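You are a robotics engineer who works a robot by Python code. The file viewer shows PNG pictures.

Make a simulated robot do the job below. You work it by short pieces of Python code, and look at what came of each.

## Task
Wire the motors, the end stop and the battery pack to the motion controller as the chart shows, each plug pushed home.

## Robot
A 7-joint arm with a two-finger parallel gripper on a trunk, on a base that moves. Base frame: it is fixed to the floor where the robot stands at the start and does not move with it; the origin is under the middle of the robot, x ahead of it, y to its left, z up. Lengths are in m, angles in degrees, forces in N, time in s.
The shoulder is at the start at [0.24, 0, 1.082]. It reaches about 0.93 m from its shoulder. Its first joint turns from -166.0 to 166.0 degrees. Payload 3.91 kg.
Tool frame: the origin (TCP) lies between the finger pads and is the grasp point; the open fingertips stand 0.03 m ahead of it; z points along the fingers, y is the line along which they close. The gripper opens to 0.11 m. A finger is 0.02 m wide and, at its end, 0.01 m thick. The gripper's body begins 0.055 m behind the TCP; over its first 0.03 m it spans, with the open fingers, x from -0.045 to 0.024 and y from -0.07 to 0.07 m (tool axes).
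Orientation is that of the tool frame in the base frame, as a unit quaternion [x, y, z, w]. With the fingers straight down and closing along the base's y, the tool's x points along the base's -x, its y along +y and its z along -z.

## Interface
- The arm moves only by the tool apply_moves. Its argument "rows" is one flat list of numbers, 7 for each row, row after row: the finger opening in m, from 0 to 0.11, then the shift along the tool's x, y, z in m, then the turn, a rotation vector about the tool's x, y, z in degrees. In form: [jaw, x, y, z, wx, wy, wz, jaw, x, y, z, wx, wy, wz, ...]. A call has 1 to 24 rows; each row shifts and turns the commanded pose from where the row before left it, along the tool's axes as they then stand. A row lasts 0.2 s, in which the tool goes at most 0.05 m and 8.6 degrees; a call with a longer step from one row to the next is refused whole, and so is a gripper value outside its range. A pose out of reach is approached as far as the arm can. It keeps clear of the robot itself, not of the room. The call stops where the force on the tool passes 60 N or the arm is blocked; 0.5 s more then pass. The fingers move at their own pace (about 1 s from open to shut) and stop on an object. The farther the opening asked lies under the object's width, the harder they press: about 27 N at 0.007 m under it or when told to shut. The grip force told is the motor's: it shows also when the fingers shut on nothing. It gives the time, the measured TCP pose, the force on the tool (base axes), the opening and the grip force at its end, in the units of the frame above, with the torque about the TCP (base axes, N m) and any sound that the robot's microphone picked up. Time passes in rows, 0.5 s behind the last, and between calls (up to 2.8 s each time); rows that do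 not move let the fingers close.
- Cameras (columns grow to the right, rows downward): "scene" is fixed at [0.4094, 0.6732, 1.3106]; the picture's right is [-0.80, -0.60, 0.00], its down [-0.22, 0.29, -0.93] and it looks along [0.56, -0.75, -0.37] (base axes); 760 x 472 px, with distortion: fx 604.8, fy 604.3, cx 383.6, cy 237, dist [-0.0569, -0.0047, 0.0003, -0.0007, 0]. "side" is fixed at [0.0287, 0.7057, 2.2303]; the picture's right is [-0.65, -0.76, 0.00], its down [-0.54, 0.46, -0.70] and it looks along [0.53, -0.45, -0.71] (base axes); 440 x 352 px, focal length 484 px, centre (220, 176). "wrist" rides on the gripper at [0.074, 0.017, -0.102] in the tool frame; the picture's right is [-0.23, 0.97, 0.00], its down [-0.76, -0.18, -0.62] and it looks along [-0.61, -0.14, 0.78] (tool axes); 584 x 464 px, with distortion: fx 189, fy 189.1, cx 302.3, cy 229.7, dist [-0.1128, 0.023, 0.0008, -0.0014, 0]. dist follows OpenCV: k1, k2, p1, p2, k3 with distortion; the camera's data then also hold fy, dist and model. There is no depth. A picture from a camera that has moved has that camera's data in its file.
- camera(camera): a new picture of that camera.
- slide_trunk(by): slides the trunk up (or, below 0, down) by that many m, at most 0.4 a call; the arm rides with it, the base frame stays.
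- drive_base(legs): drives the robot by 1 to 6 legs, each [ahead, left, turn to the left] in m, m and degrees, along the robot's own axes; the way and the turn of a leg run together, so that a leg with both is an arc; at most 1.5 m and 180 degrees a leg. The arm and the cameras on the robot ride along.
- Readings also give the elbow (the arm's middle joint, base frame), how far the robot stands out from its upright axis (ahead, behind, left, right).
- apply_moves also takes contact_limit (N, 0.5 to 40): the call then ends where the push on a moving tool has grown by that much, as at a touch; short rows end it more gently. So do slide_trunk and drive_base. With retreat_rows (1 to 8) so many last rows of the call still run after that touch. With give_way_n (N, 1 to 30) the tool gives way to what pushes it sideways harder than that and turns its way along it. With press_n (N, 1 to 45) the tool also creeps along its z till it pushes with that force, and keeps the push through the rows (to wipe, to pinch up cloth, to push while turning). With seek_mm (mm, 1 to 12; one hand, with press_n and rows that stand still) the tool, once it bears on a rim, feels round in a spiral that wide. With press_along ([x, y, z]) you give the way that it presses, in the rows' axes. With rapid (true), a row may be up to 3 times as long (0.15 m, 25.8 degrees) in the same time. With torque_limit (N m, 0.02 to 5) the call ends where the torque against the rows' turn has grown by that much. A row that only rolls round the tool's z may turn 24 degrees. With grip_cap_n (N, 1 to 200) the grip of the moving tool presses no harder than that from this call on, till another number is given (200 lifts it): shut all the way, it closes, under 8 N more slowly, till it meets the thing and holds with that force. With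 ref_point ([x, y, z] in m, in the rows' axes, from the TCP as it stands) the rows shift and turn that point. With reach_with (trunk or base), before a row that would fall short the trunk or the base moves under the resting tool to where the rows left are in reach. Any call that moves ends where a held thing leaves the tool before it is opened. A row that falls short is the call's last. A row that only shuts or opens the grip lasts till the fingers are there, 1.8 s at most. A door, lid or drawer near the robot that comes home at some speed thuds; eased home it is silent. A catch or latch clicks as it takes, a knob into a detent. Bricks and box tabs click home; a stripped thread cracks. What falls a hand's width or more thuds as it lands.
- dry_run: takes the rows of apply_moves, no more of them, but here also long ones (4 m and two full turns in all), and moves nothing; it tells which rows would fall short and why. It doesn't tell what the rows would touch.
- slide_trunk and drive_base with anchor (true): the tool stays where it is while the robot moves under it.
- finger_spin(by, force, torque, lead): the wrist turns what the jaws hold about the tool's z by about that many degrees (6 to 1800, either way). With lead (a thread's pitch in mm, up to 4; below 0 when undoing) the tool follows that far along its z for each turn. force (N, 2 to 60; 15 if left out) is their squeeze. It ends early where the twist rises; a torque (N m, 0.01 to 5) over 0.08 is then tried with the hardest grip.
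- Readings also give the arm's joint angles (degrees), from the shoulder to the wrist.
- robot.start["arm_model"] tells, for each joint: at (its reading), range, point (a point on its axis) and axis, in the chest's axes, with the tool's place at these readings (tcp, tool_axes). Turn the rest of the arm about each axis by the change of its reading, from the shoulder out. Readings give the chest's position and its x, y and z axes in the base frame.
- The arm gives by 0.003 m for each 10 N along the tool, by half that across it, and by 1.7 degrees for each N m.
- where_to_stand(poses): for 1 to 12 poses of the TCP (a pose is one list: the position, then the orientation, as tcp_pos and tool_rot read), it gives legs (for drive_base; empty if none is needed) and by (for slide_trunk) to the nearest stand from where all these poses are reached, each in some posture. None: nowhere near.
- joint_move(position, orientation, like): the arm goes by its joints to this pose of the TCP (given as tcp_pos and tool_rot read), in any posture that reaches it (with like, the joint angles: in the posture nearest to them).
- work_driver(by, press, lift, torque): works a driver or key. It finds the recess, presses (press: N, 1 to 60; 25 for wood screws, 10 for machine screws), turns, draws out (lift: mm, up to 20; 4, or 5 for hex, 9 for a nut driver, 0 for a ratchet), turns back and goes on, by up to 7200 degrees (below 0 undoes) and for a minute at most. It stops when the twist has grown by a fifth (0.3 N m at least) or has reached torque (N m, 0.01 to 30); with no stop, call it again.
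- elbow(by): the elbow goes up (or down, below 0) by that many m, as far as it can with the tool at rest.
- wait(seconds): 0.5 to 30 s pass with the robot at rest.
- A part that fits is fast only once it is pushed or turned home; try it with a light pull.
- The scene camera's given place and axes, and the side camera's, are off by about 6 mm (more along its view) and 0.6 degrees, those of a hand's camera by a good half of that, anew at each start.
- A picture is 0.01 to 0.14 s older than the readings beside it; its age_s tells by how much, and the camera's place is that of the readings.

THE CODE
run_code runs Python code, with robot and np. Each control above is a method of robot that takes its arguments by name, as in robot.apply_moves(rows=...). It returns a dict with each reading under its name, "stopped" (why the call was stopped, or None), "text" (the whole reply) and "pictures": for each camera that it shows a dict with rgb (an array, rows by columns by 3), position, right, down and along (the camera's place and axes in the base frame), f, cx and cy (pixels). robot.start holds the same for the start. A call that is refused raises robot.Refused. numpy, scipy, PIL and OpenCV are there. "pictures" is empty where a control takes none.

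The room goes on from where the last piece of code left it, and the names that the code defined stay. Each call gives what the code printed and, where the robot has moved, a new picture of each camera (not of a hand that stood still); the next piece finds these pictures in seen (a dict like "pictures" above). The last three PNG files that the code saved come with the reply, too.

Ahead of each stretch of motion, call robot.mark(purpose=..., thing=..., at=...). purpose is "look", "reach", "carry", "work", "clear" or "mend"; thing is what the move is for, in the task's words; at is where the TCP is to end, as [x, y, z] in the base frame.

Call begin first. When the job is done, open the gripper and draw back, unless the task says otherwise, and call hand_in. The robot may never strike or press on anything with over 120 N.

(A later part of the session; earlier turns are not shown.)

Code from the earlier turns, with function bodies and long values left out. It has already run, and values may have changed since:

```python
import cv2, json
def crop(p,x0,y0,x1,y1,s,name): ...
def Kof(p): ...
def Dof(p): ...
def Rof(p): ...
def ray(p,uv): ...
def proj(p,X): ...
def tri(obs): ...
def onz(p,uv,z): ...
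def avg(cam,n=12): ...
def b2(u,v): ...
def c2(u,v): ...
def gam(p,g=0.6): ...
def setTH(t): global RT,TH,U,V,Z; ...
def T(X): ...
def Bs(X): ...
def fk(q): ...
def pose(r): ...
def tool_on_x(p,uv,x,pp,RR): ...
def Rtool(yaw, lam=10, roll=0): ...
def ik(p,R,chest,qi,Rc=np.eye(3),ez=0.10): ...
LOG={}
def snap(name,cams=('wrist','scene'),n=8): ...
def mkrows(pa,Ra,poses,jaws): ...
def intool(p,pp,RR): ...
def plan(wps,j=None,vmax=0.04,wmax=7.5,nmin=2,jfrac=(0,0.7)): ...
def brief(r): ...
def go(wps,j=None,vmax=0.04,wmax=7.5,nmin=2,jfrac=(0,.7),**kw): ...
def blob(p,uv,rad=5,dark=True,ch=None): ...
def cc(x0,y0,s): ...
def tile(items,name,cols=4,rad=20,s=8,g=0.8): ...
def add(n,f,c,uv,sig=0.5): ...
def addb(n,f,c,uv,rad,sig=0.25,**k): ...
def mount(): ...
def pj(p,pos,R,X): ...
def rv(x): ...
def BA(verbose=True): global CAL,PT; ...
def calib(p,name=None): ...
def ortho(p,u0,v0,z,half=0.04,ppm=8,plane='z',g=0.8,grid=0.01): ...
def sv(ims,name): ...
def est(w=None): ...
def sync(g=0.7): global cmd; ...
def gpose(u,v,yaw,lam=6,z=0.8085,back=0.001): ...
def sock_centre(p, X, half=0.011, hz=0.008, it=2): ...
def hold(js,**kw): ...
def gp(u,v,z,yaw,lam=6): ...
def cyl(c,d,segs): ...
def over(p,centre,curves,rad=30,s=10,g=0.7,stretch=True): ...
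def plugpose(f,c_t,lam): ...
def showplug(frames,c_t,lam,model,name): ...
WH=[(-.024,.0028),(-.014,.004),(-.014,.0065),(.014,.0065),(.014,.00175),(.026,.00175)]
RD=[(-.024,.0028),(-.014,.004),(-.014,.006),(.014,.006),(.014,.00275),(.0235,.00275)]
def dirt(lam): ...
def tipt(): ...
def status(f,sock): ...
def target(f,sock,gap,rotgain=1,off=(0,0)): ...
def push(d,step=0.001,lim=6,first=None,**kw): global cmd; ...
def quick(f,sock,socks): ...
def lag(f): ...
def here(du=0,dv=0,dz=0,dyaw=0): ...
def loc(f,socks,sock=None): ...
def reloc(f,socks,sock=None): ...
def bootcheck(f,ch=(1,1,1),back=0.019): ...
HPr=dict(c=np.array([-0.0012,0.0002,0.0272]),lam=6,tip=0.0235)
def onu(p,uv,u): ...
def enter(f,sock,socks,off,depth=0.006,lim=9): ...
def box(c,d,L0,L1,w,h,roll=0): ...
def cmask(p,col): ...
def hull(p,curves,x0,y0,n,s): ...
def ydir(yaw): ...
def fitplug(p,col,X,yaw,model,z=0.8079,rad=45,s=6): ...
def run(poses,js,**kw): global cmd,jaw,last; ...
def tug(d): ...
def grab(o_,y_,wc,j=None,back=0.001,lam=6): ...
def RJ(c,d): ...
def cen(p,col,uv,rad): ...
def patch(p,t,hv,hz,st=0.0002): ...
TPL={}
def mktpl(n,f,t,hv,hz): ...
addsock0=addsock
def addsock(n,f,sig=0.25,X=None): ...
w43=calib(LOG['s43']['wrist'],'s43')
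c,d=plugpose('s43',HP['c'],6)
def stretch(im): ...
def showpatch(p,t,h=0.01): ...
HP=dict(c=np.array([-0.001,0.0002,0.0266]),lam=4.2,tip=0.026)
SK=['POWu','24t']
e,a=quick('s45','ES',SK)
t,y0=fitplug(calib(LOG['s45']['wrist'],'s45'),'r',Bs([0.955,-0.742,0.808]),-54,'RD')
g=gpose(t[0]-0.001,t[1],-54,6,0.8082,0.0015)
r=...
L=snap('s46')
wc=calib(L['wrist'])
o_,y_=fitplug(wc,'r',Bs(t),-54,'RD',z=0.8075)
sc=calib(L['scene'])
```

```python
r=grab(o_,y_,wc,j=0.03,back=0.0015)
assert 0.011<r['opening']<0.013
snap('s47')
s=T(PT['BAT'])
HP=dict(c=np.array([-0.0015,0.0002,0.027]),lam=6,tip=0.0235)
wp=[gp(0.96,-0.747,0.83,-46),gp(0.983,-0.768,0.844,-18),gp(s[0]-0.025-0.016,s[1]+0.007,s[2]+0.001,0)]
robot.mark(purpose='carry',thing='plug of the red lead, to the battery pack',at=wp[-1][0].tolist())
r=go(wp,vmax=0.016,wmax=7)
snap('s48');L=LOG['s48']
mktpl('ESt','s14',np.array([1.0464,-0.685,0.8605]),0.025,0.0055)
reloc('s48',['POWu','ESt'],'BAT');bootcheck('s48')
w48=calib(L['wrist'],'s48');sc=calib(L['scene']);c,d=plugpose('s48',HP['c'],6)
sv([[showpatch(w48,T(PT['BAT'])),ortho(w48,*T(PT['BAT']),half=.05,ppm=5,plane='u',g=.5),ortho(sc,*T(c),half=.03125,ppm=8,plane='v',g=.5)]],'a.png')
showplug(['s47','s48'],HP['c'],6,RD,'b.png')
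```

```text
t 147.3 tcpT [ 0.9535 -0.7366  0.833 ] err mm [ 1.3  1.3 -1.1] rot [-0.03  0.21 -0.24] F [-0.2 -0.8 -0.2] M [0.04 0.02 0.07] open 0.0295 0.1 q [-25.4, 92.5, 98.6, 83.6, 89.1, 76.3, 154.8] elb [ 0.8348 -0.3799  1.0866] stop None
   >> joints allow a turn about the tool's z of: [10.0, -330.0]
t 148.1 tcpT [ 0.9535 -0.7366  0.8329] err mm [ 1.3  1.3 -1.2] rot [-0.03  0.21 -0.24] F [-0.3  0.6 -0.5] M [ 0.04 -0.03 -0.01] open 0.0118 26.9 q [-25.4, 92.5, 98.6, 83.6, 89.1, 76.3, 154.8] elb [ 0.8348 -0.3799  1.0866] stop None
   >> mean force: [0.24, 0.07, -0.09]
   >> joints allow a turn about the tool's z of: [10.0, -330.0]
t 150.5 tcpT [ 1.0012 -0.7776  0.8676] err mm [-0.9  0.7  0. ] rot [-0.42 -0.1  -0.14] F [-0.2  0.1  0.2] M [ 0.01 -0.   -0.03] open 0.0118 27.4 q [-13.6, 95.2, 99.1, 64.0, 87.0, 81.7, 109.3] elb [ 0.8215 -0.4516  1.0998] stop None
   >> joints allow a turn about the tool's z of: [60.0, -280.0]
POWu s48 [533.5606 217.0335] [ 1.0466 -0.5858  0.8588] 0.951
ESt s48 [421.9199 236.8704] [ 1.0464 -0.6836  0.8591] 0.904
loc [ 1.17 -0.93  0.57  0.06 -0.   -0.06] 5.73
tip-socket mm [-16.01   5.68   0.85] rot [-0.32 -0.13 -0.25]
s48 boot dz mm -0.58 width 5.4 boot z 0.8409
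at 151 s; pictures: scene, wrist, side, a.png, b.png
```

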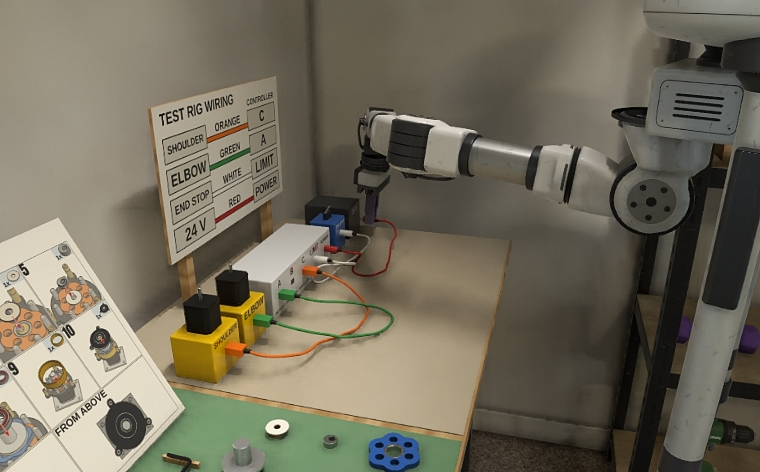

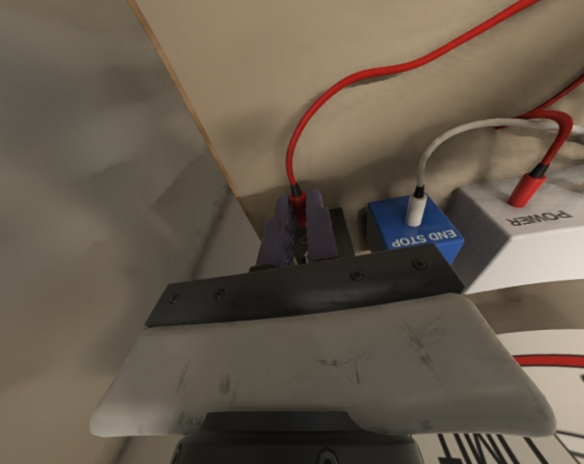

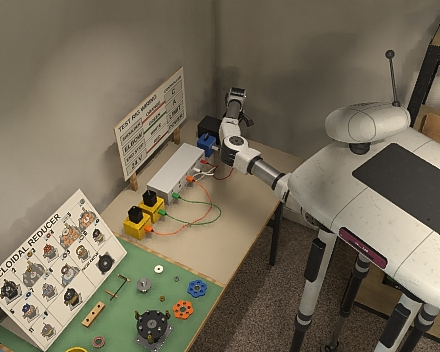

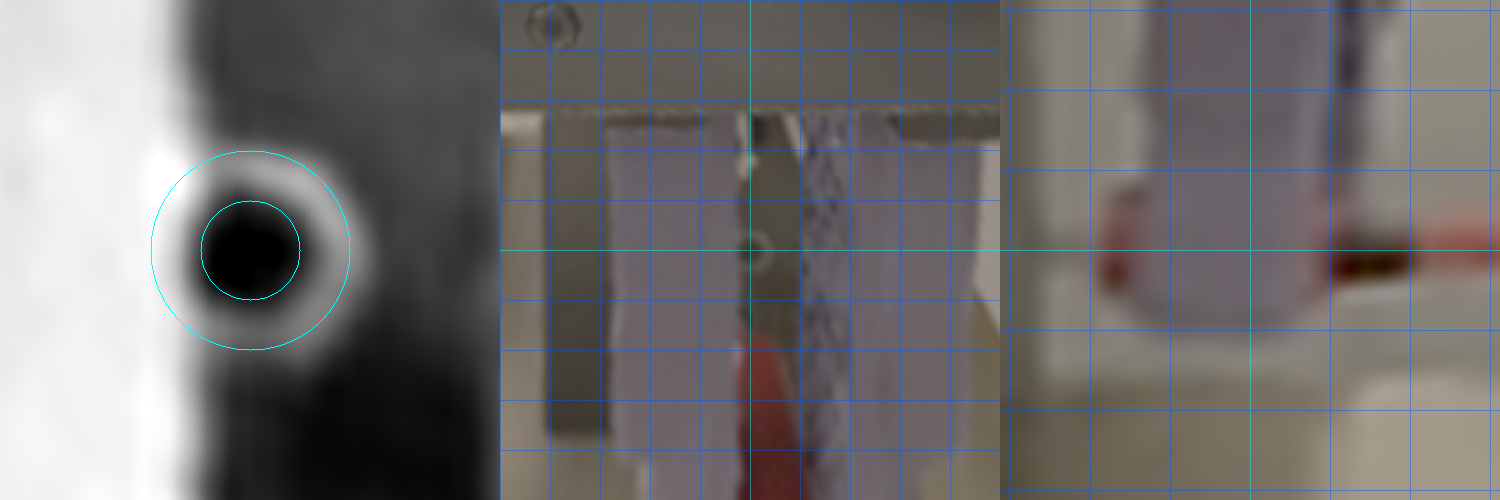

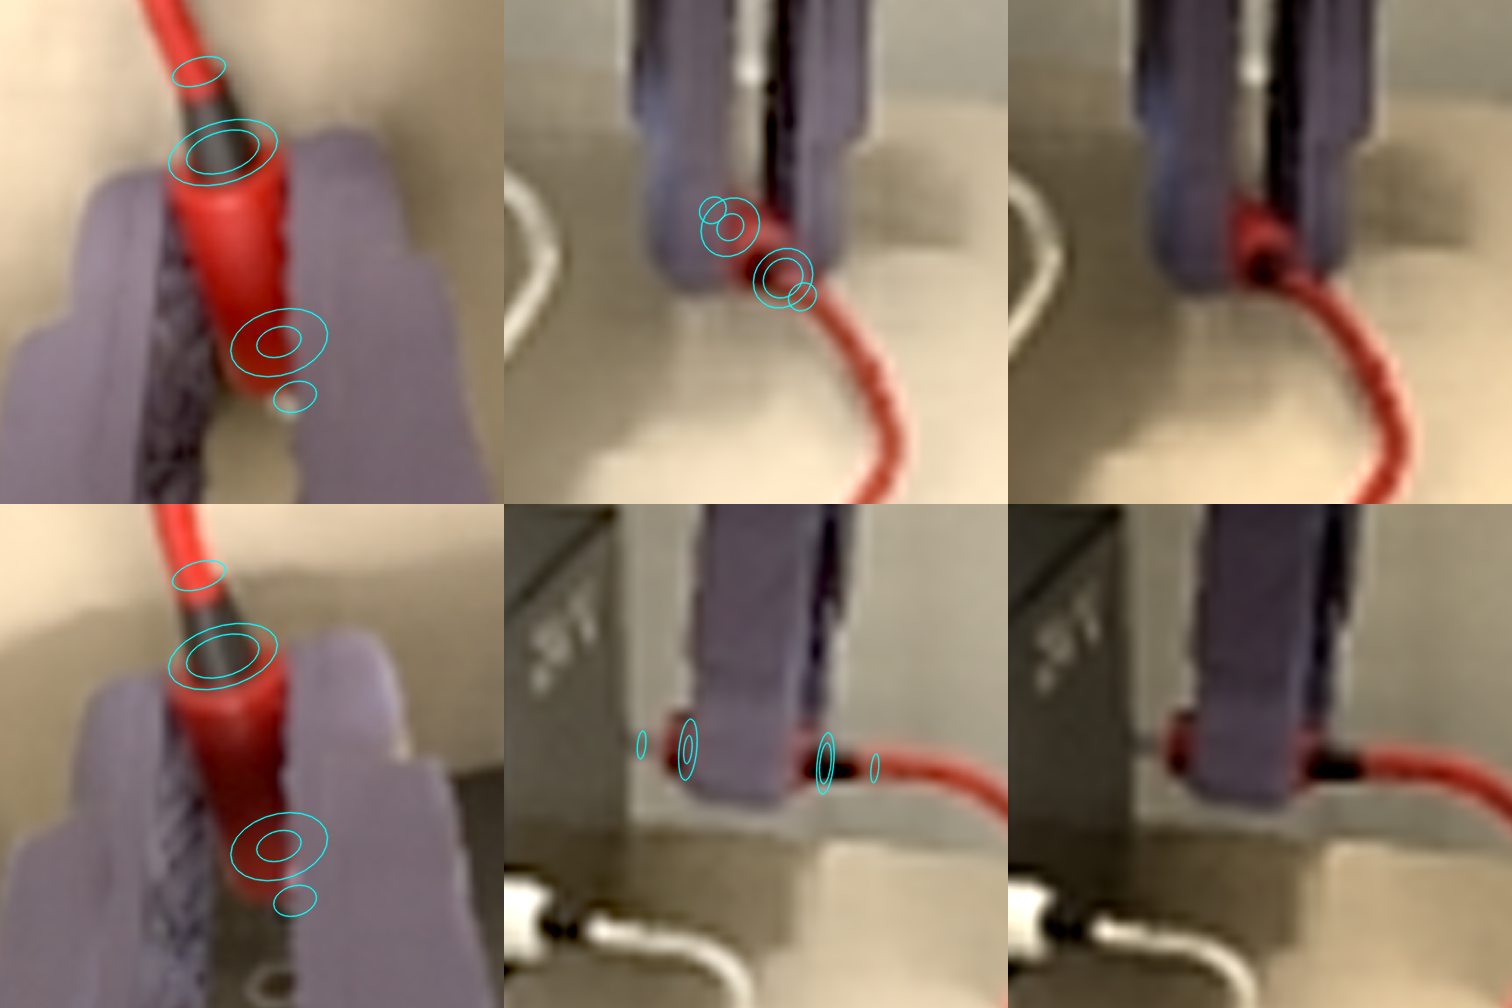

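```python
HP=dict(c=np.array([-0.0046,0.0002,0.0268]),lam=5,tip=0.0235)
rows_=[]
for f,h in(('s14',HPr),('s48',HP)):
    c,d=plugpose(f,h['c'],h['lam']);sc=calib(LOG[f]['scene'])
    rows_.append([over(calib(LOG[f]['wrist'],f),c,cyl(c,d,RD),30,11),ortho(sc,*T(c),half=.033,ppm=10,plane='v',g=.6,grid=0.005)])
sv(rows_,'a.png');status('s48','BAT');bootcheck('s48')
```

```text
tip-socket mm [-12.96   5.67   1.79] rot [-0.32 -1.13 -0.24]
s48 boot dz mm -0.89 width 5.7 boot z 0.8408
at 151 s; pictures: a.png
```

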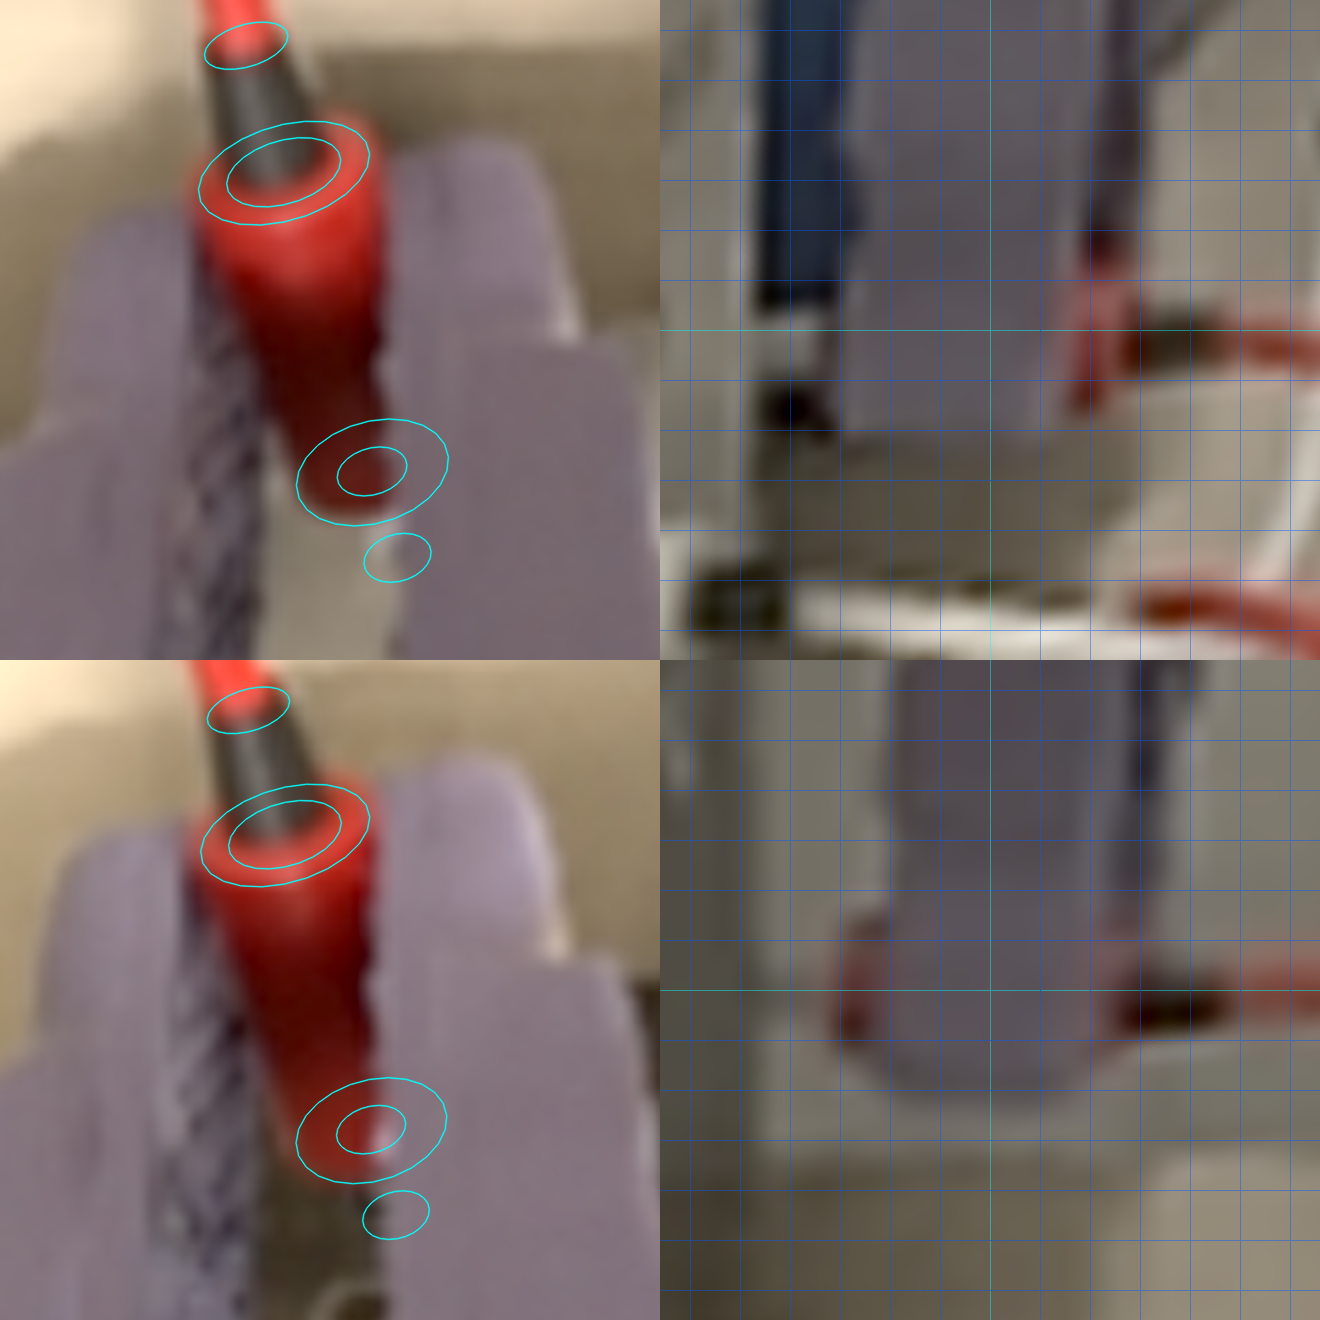

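```python
HP=dict(c=np.array([-0.0046,0.0002,0.0268]),lam=3.4,tip=0.0235)
mktpl('ESu','s48',np.array([1.0464,-0.685,0.8605]),0.025,0.0055)
mktpl('POWv','s48',np.array([1.0466,-0.5874,0.860]),0.018,0.0055)
SK=['ESu','POWv']
THING='plug of the red lead, into the battery pack'
r,e=enter('s48','BAT',SK,(0.4,0.2))
if e[0]>2.5 and not r['stopped']:
    r=push((9.4-e[0])*1e-3+0.0035,lim=15)
    quick('s49','BAT',SK);bootcheck('s49')
    showplug(['s48b','s49'],HP['c'],HP['lam'],RD,'b.png')
else: showplug(['s48a','s48b'],HP['c'],HP['lam'],RD,'b.png')
```

```text
tip-socket mm [-12.98   5.68   2.45] rot [-0.32 -2.73 -0.24]
t 152.1 tcpT [ 1.0116 -0.7827  0.8661] err mm [-0.8  1.1 -0.7] rot [-0.26 -0.13 -0.25] F [ 0.4  0.9 -0.1] M [ 0.01 -0.03 -0.01] open 0.0118 26.9 q [-10.6, 94.1, 98.5, 56.3, 85.0, 83.8, 113.9] elb [ 0.8213 -0.4681  1.0943] stop None
   >> joints allow a turn about the tool's z of: [50.0, -290.0]
ESu s48a [431.9179 229.3302] [ 1.0464 -0.6834  0.8597] 0.963
POWv s48a [550.9438 207.7997] [ 1.0466 -0.5846  0.8586] 0.839
loc [ 1.32 -0.89  0.29  0.07  0.01 -0.12] 5.66
tip-socket mm [-3.41  0.77 -0.12] rot [ 0.08 -0.01 -0.05]
s48a boot dz mm 0.11 width 5.9 boot z 0.8407
tip-socket mm [-3.41  0.77 -0.12] rot [ 0.08 -0.01 -0.05]
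t 154.6 tcpT [ 1.0188 -0.7834  0.8668] err mm [-3.   0.9 -0.3] rot [-0.2   0.21 -0.02] F [-5.3  3.   0.3] M [0.07 0.1  0.09] open 0.0118 27.3 q [-9.2, 93.8, 98.5, 52.8, 84.6, 84.4, 115.9] elb [ 0.8186 -0.4782  1.0992] stop None
   >> joints allow a turn about the tool's z of: [50.0, -290.0]
ESu s48b [433.531  221.9345] [ 1.0464 -0.6824  0.8577] 0.949
POWv s48b [555.8089 199.5165] [ 1.0466 -0.583   0.8568] 0.688
loc [ 1.81 -0.54  0.69  0.06 -0.   -0.15] 8.41
tip-socket mm [3.76 0.8  0.13] rot [0.27 0.34 0.04]
s48b boot dz mm 0.5 width 5.4 boot z 0.8416
t 156.8 tcpT [ 1.0261 -0.7835  0.8666] err mm [-4.9  0.8 -0.5] rot [-0.16  0.44 -0.13] F [-10.1   3.1   3. ] M [0.04 0.17 0.06] open 0.0118 26.5 q [-8.2, 93.5, 98.5, 49.9, 84.4, 84.7, 117.9] elb [ 0.8147 -0.4819  1.0896] stop None
   >> joints allow a turn about the tool's z of: [50.0, -290.0]
   >> heard: snap
ESu s49 [435.9043 214.8005] [ 1.0464 -0.6844  0.8585] 0.973
POWv s49 [555.3309 192.3967] [ 1.0466 -0.5912  0.8572] 0.423
loc [ 1.1  -0.29  0.87  0.11  0.02 -0.05] 9.59
tip-socket mm [10.62  0.55  0.14] rot [ 0.3   0.55 -0.01]
s49 boot dz mm 0.35 width 5.8 boot z 0.8416
at 157 s; pictures: scene, wrist, side, b.png
```

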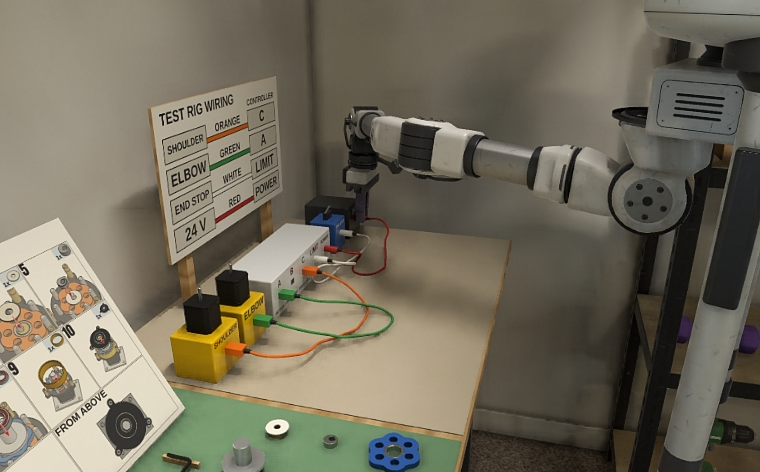

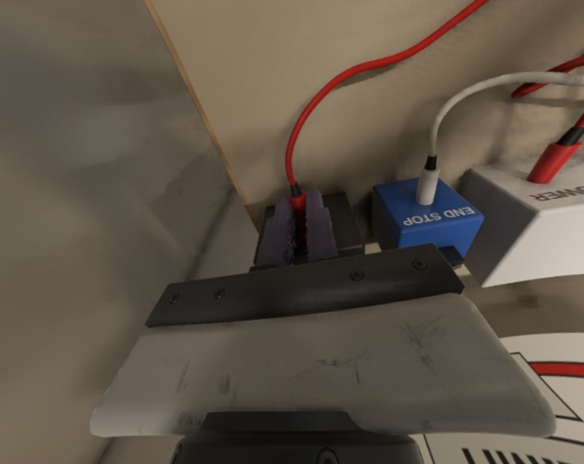

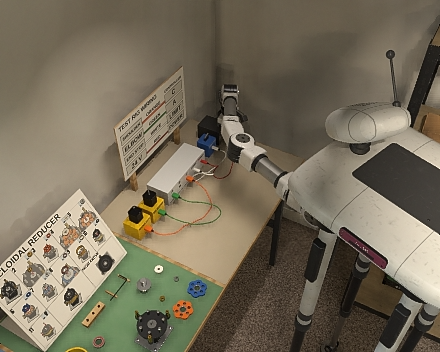

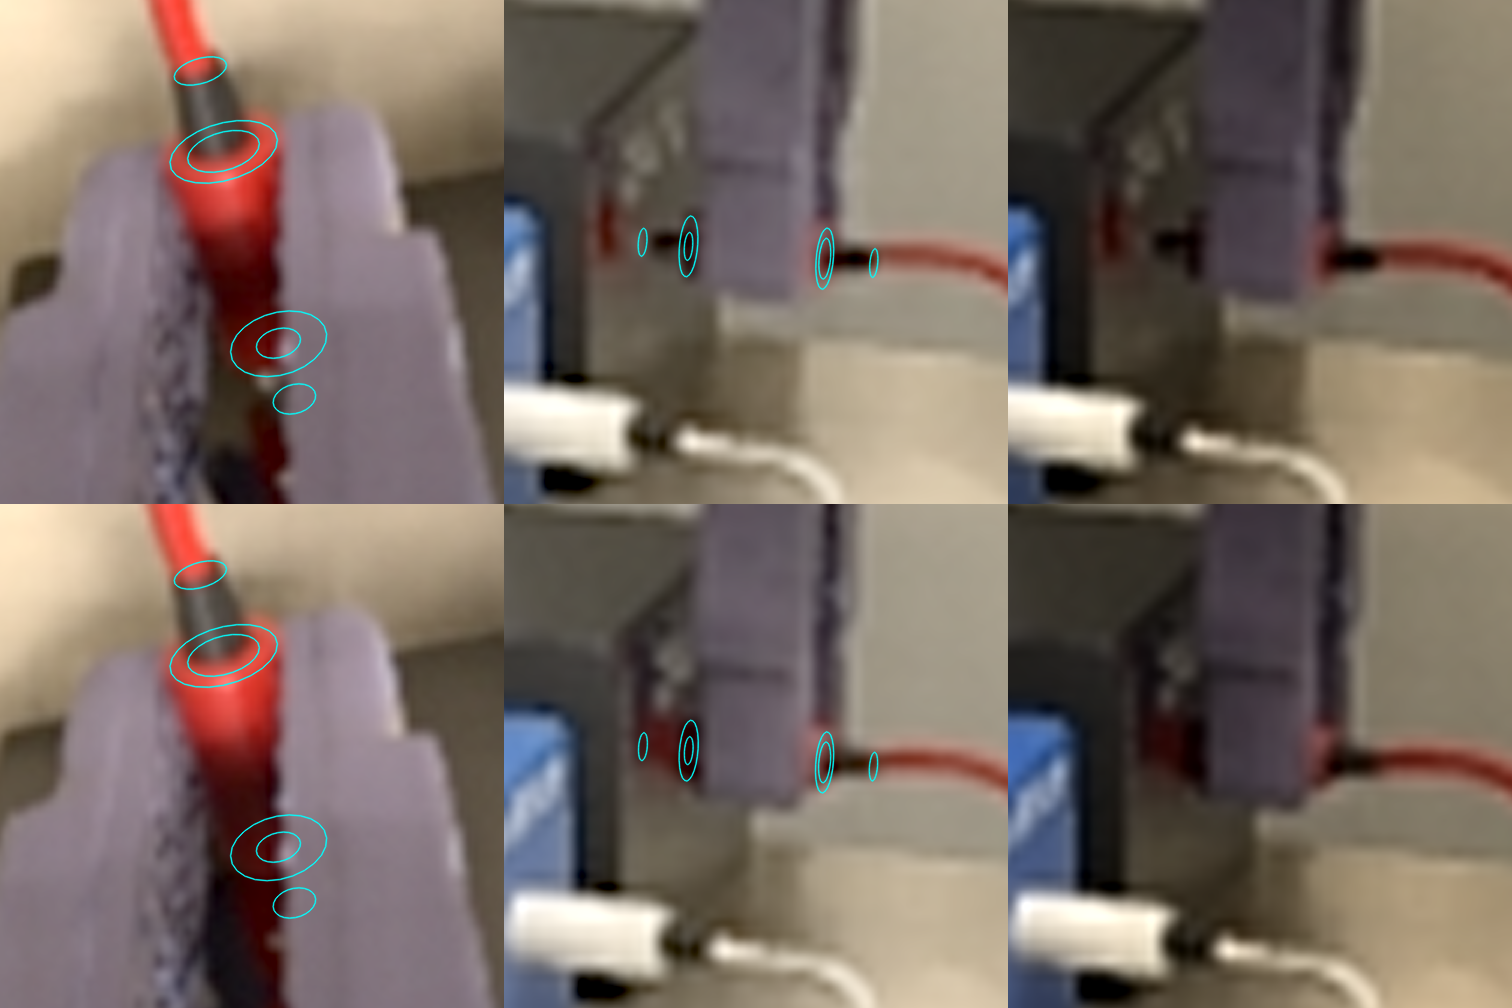

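```python
SK=['ESu']
r=tug(0.0048)
if T(r['mean force'])[0]<1.5: r=tug((3.5-T(r['mean force'])[0])/3500)
e,a=quick('s50','BAT',SK)
assert e[0]>9.3 and T(r['mean force'])[0]>1.5
end=gp(0.89,-0.74,0.95,0,12)
robot.mark(purpose='clear',thing='plug of the red lead',at=end[0].tolist())
hold([0.034])
r=go([here(-0.008,0,0.03),end],j=0.09,jfrac=(0.4,1),vmax=0.03)
L=snap('s51',('wrist','scene','side'),12);sc=calib(L['scene']);wc=calib(L['wrist'])
ims=[]
for k,m in(('sh',None),('el',None),('A',None),('C',None),('LIM',WH),('POW',RD),('ES',WH),('BAT',RD)):
    c=PT[k]-U*0.014;ims.append(over(sc,c,RJ(c,U)[:6]+RJ(c,U)[12:] if m is None else cyl(c,U,m[:4]),16,12))
sv([ims[:4],ims[4:]],'a.png')
crop(gam(sc,.8),160,180,420,390,5.5,'b.png')
crop(gam(wc,.7),200,120,584,290,4,'c.png')
```

```text
t 157.9 tcpT [ 1.0259 -0.7835  0.8663] err mm [-0.3  0.7 -0.8] rot [-0.24 -0.01 -0.14] F [-2.2  3.1  3.4] M [0.03 0.01 0.04] open 0.0118 27.5 q [-8.6, 93.6, 98.6, 51.0, 84.8, 84.2, 117.2] elb [ 0.8138 -0.481   1.0946] stop None
   >> mean force: [-2.93, 1.05, 2.86]
   >> joints allow a turn about the tool's z of: [50.0, -290.0]
meanF [-2.3591  2.0303  2.86  ]
t 159.0 tcpT [ 1.0256 -0.7835  0.8662] err mm [ 1.2  0.7 -0.9] rot [-0.21 -0.49 -0.  ] F [ 4.8 -0.4  1.2] M [ 0.01 -0.15 -0.02] open 0.0118 26.7 q [-8.9, 93.7, 98.6, 51.8, 85.1, 84.0, 116.5] elb [ 0.8156 -0.4775  1.0956] stop None
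   >> mean force: [4.09, 2.1, 2.12]
   >> joints allow a turn about the tool's z of: [50.0, -290.0]
meanF [4.5709 0.4948 2.12  ]
ESu s50 [435.8093 215.6447] [ 1.0464 -0.683   0.8577] 0.954
loc [ 1.59 -0.3   0.7   0.06  0.   -0.13] 6.38
tip-socket mm [10.84  0.76  0.07] rot [ 0.1  -0.37  0.12]
t 160.2 tcpT [ 1.0255 -0.7836  0.8662] err mm [ 1.   0.7 -0.9] rot [-0.24 -0.6  -0.01] F [-0.  -0.3  0.5] M [0.03 0.02 0.02] open 0.0337 0.1 q [-8.9, 93.7, 98.7, 51.9, 85.1, 83.9, 116.5] elb [ 0.8156 -0.4775  1.0956] stop None
   >> mean force: [0.32, 0.28, 0.09]
   >> joints allow a turn about the tool's z of: [50.0, -290.0]
t 162.2 tcpT [ 0.8845 -0.7399  0.9748] err mm [-0.1  0.1 -0.6] rot [-0.16 -0.23 -0.05] F [0.2 0.  0.5] M [ 0.02  0.02 -0.02] open 0.0896 0.1 q [-25.7, 108.5, 91.7, 97.3, 84.1, 86.3, 87.9] elb [ 0.8145 -0.378   1.1915] stop None
   >> joints allow a turn about the tool's z of: [80.0, -260.0]
at 162 s; pictures: scene, wrist, side, a.png, b.png, c.png
```

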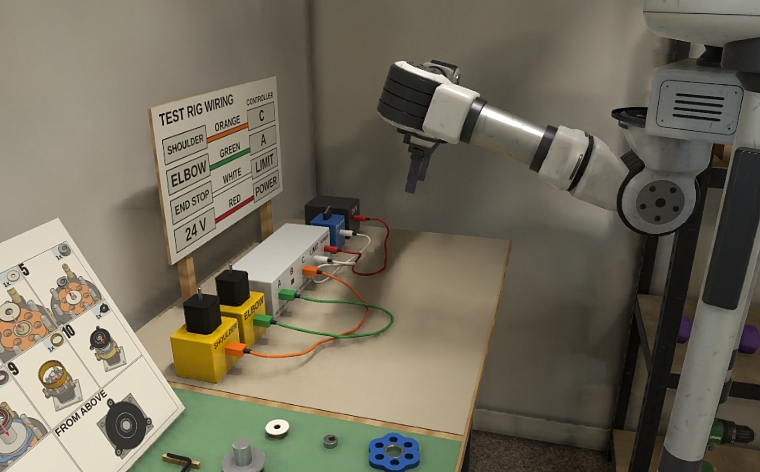

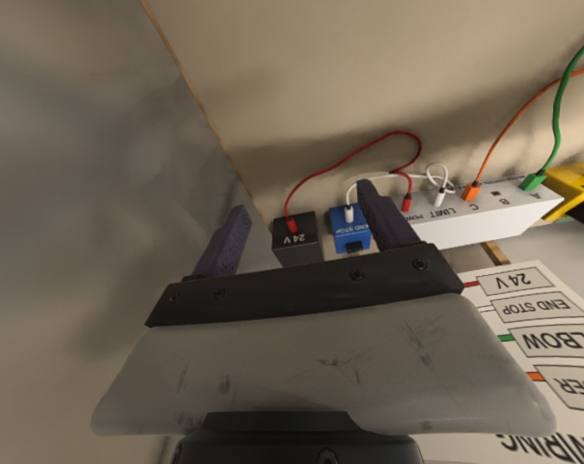

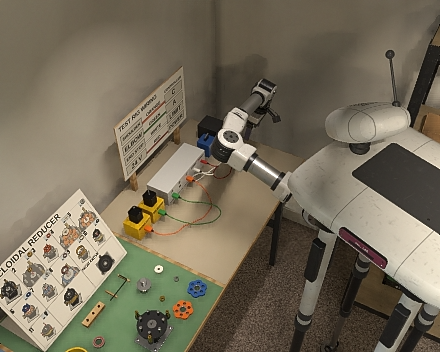

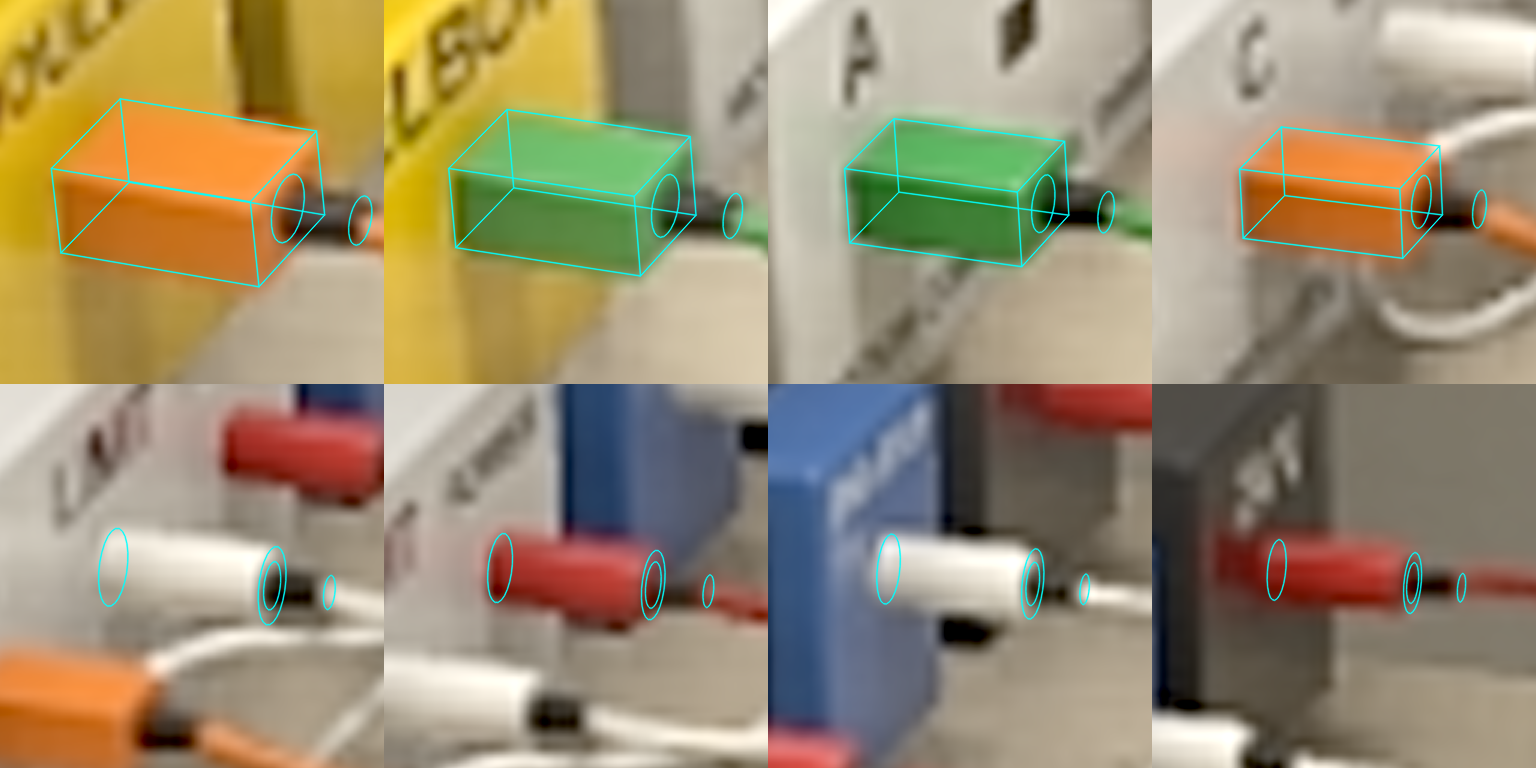

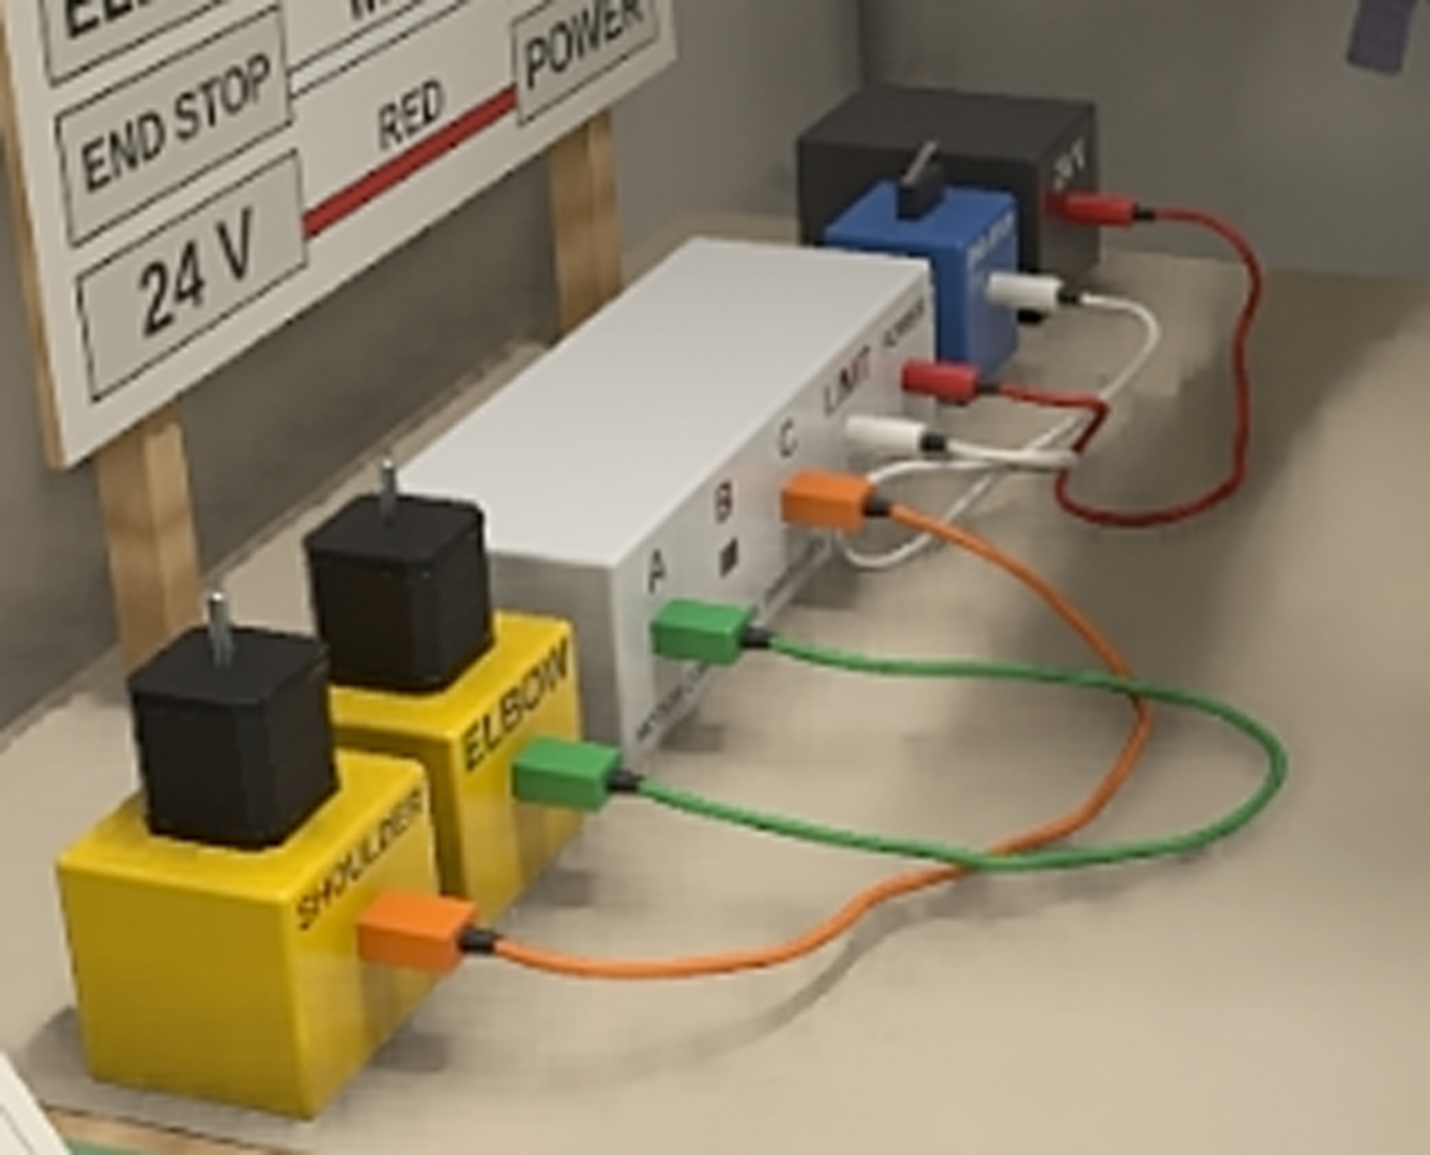

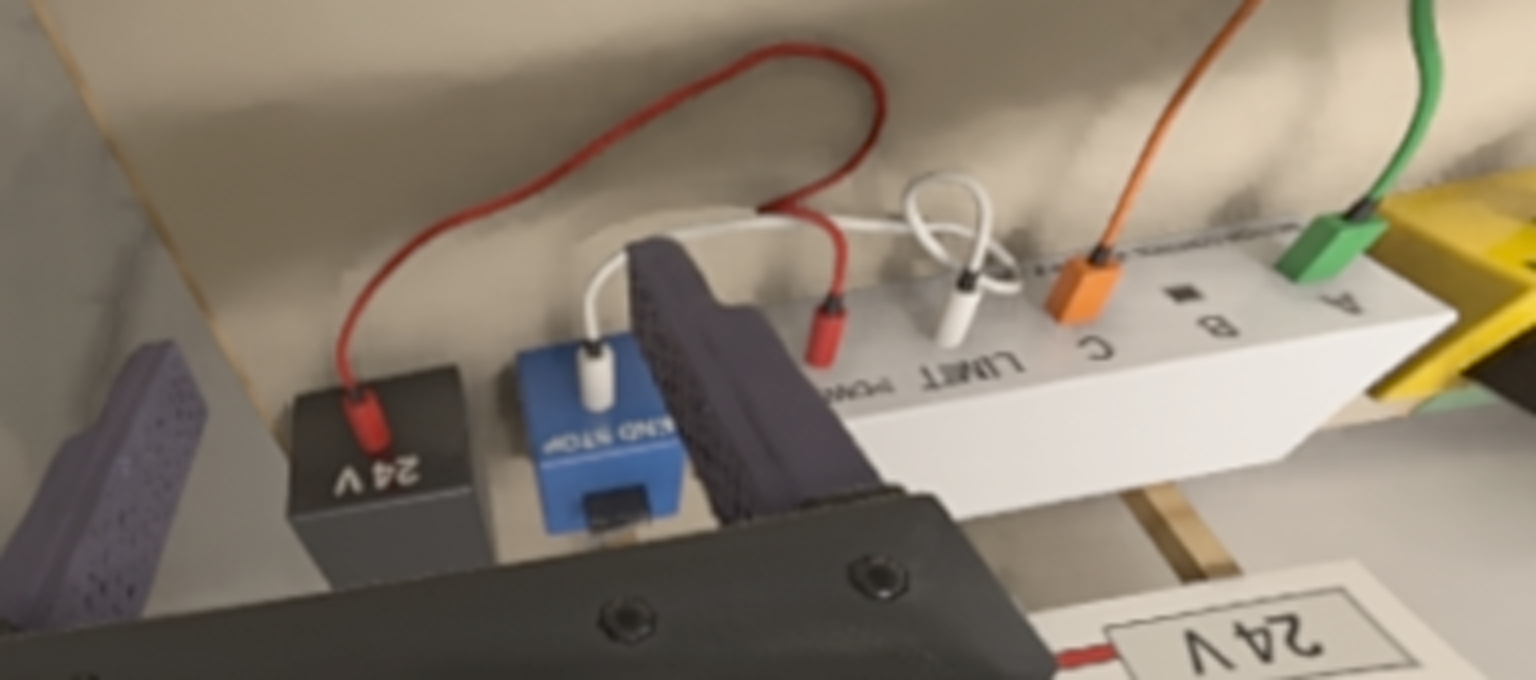

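Request:
hand_in()

```text
Handed in.
```

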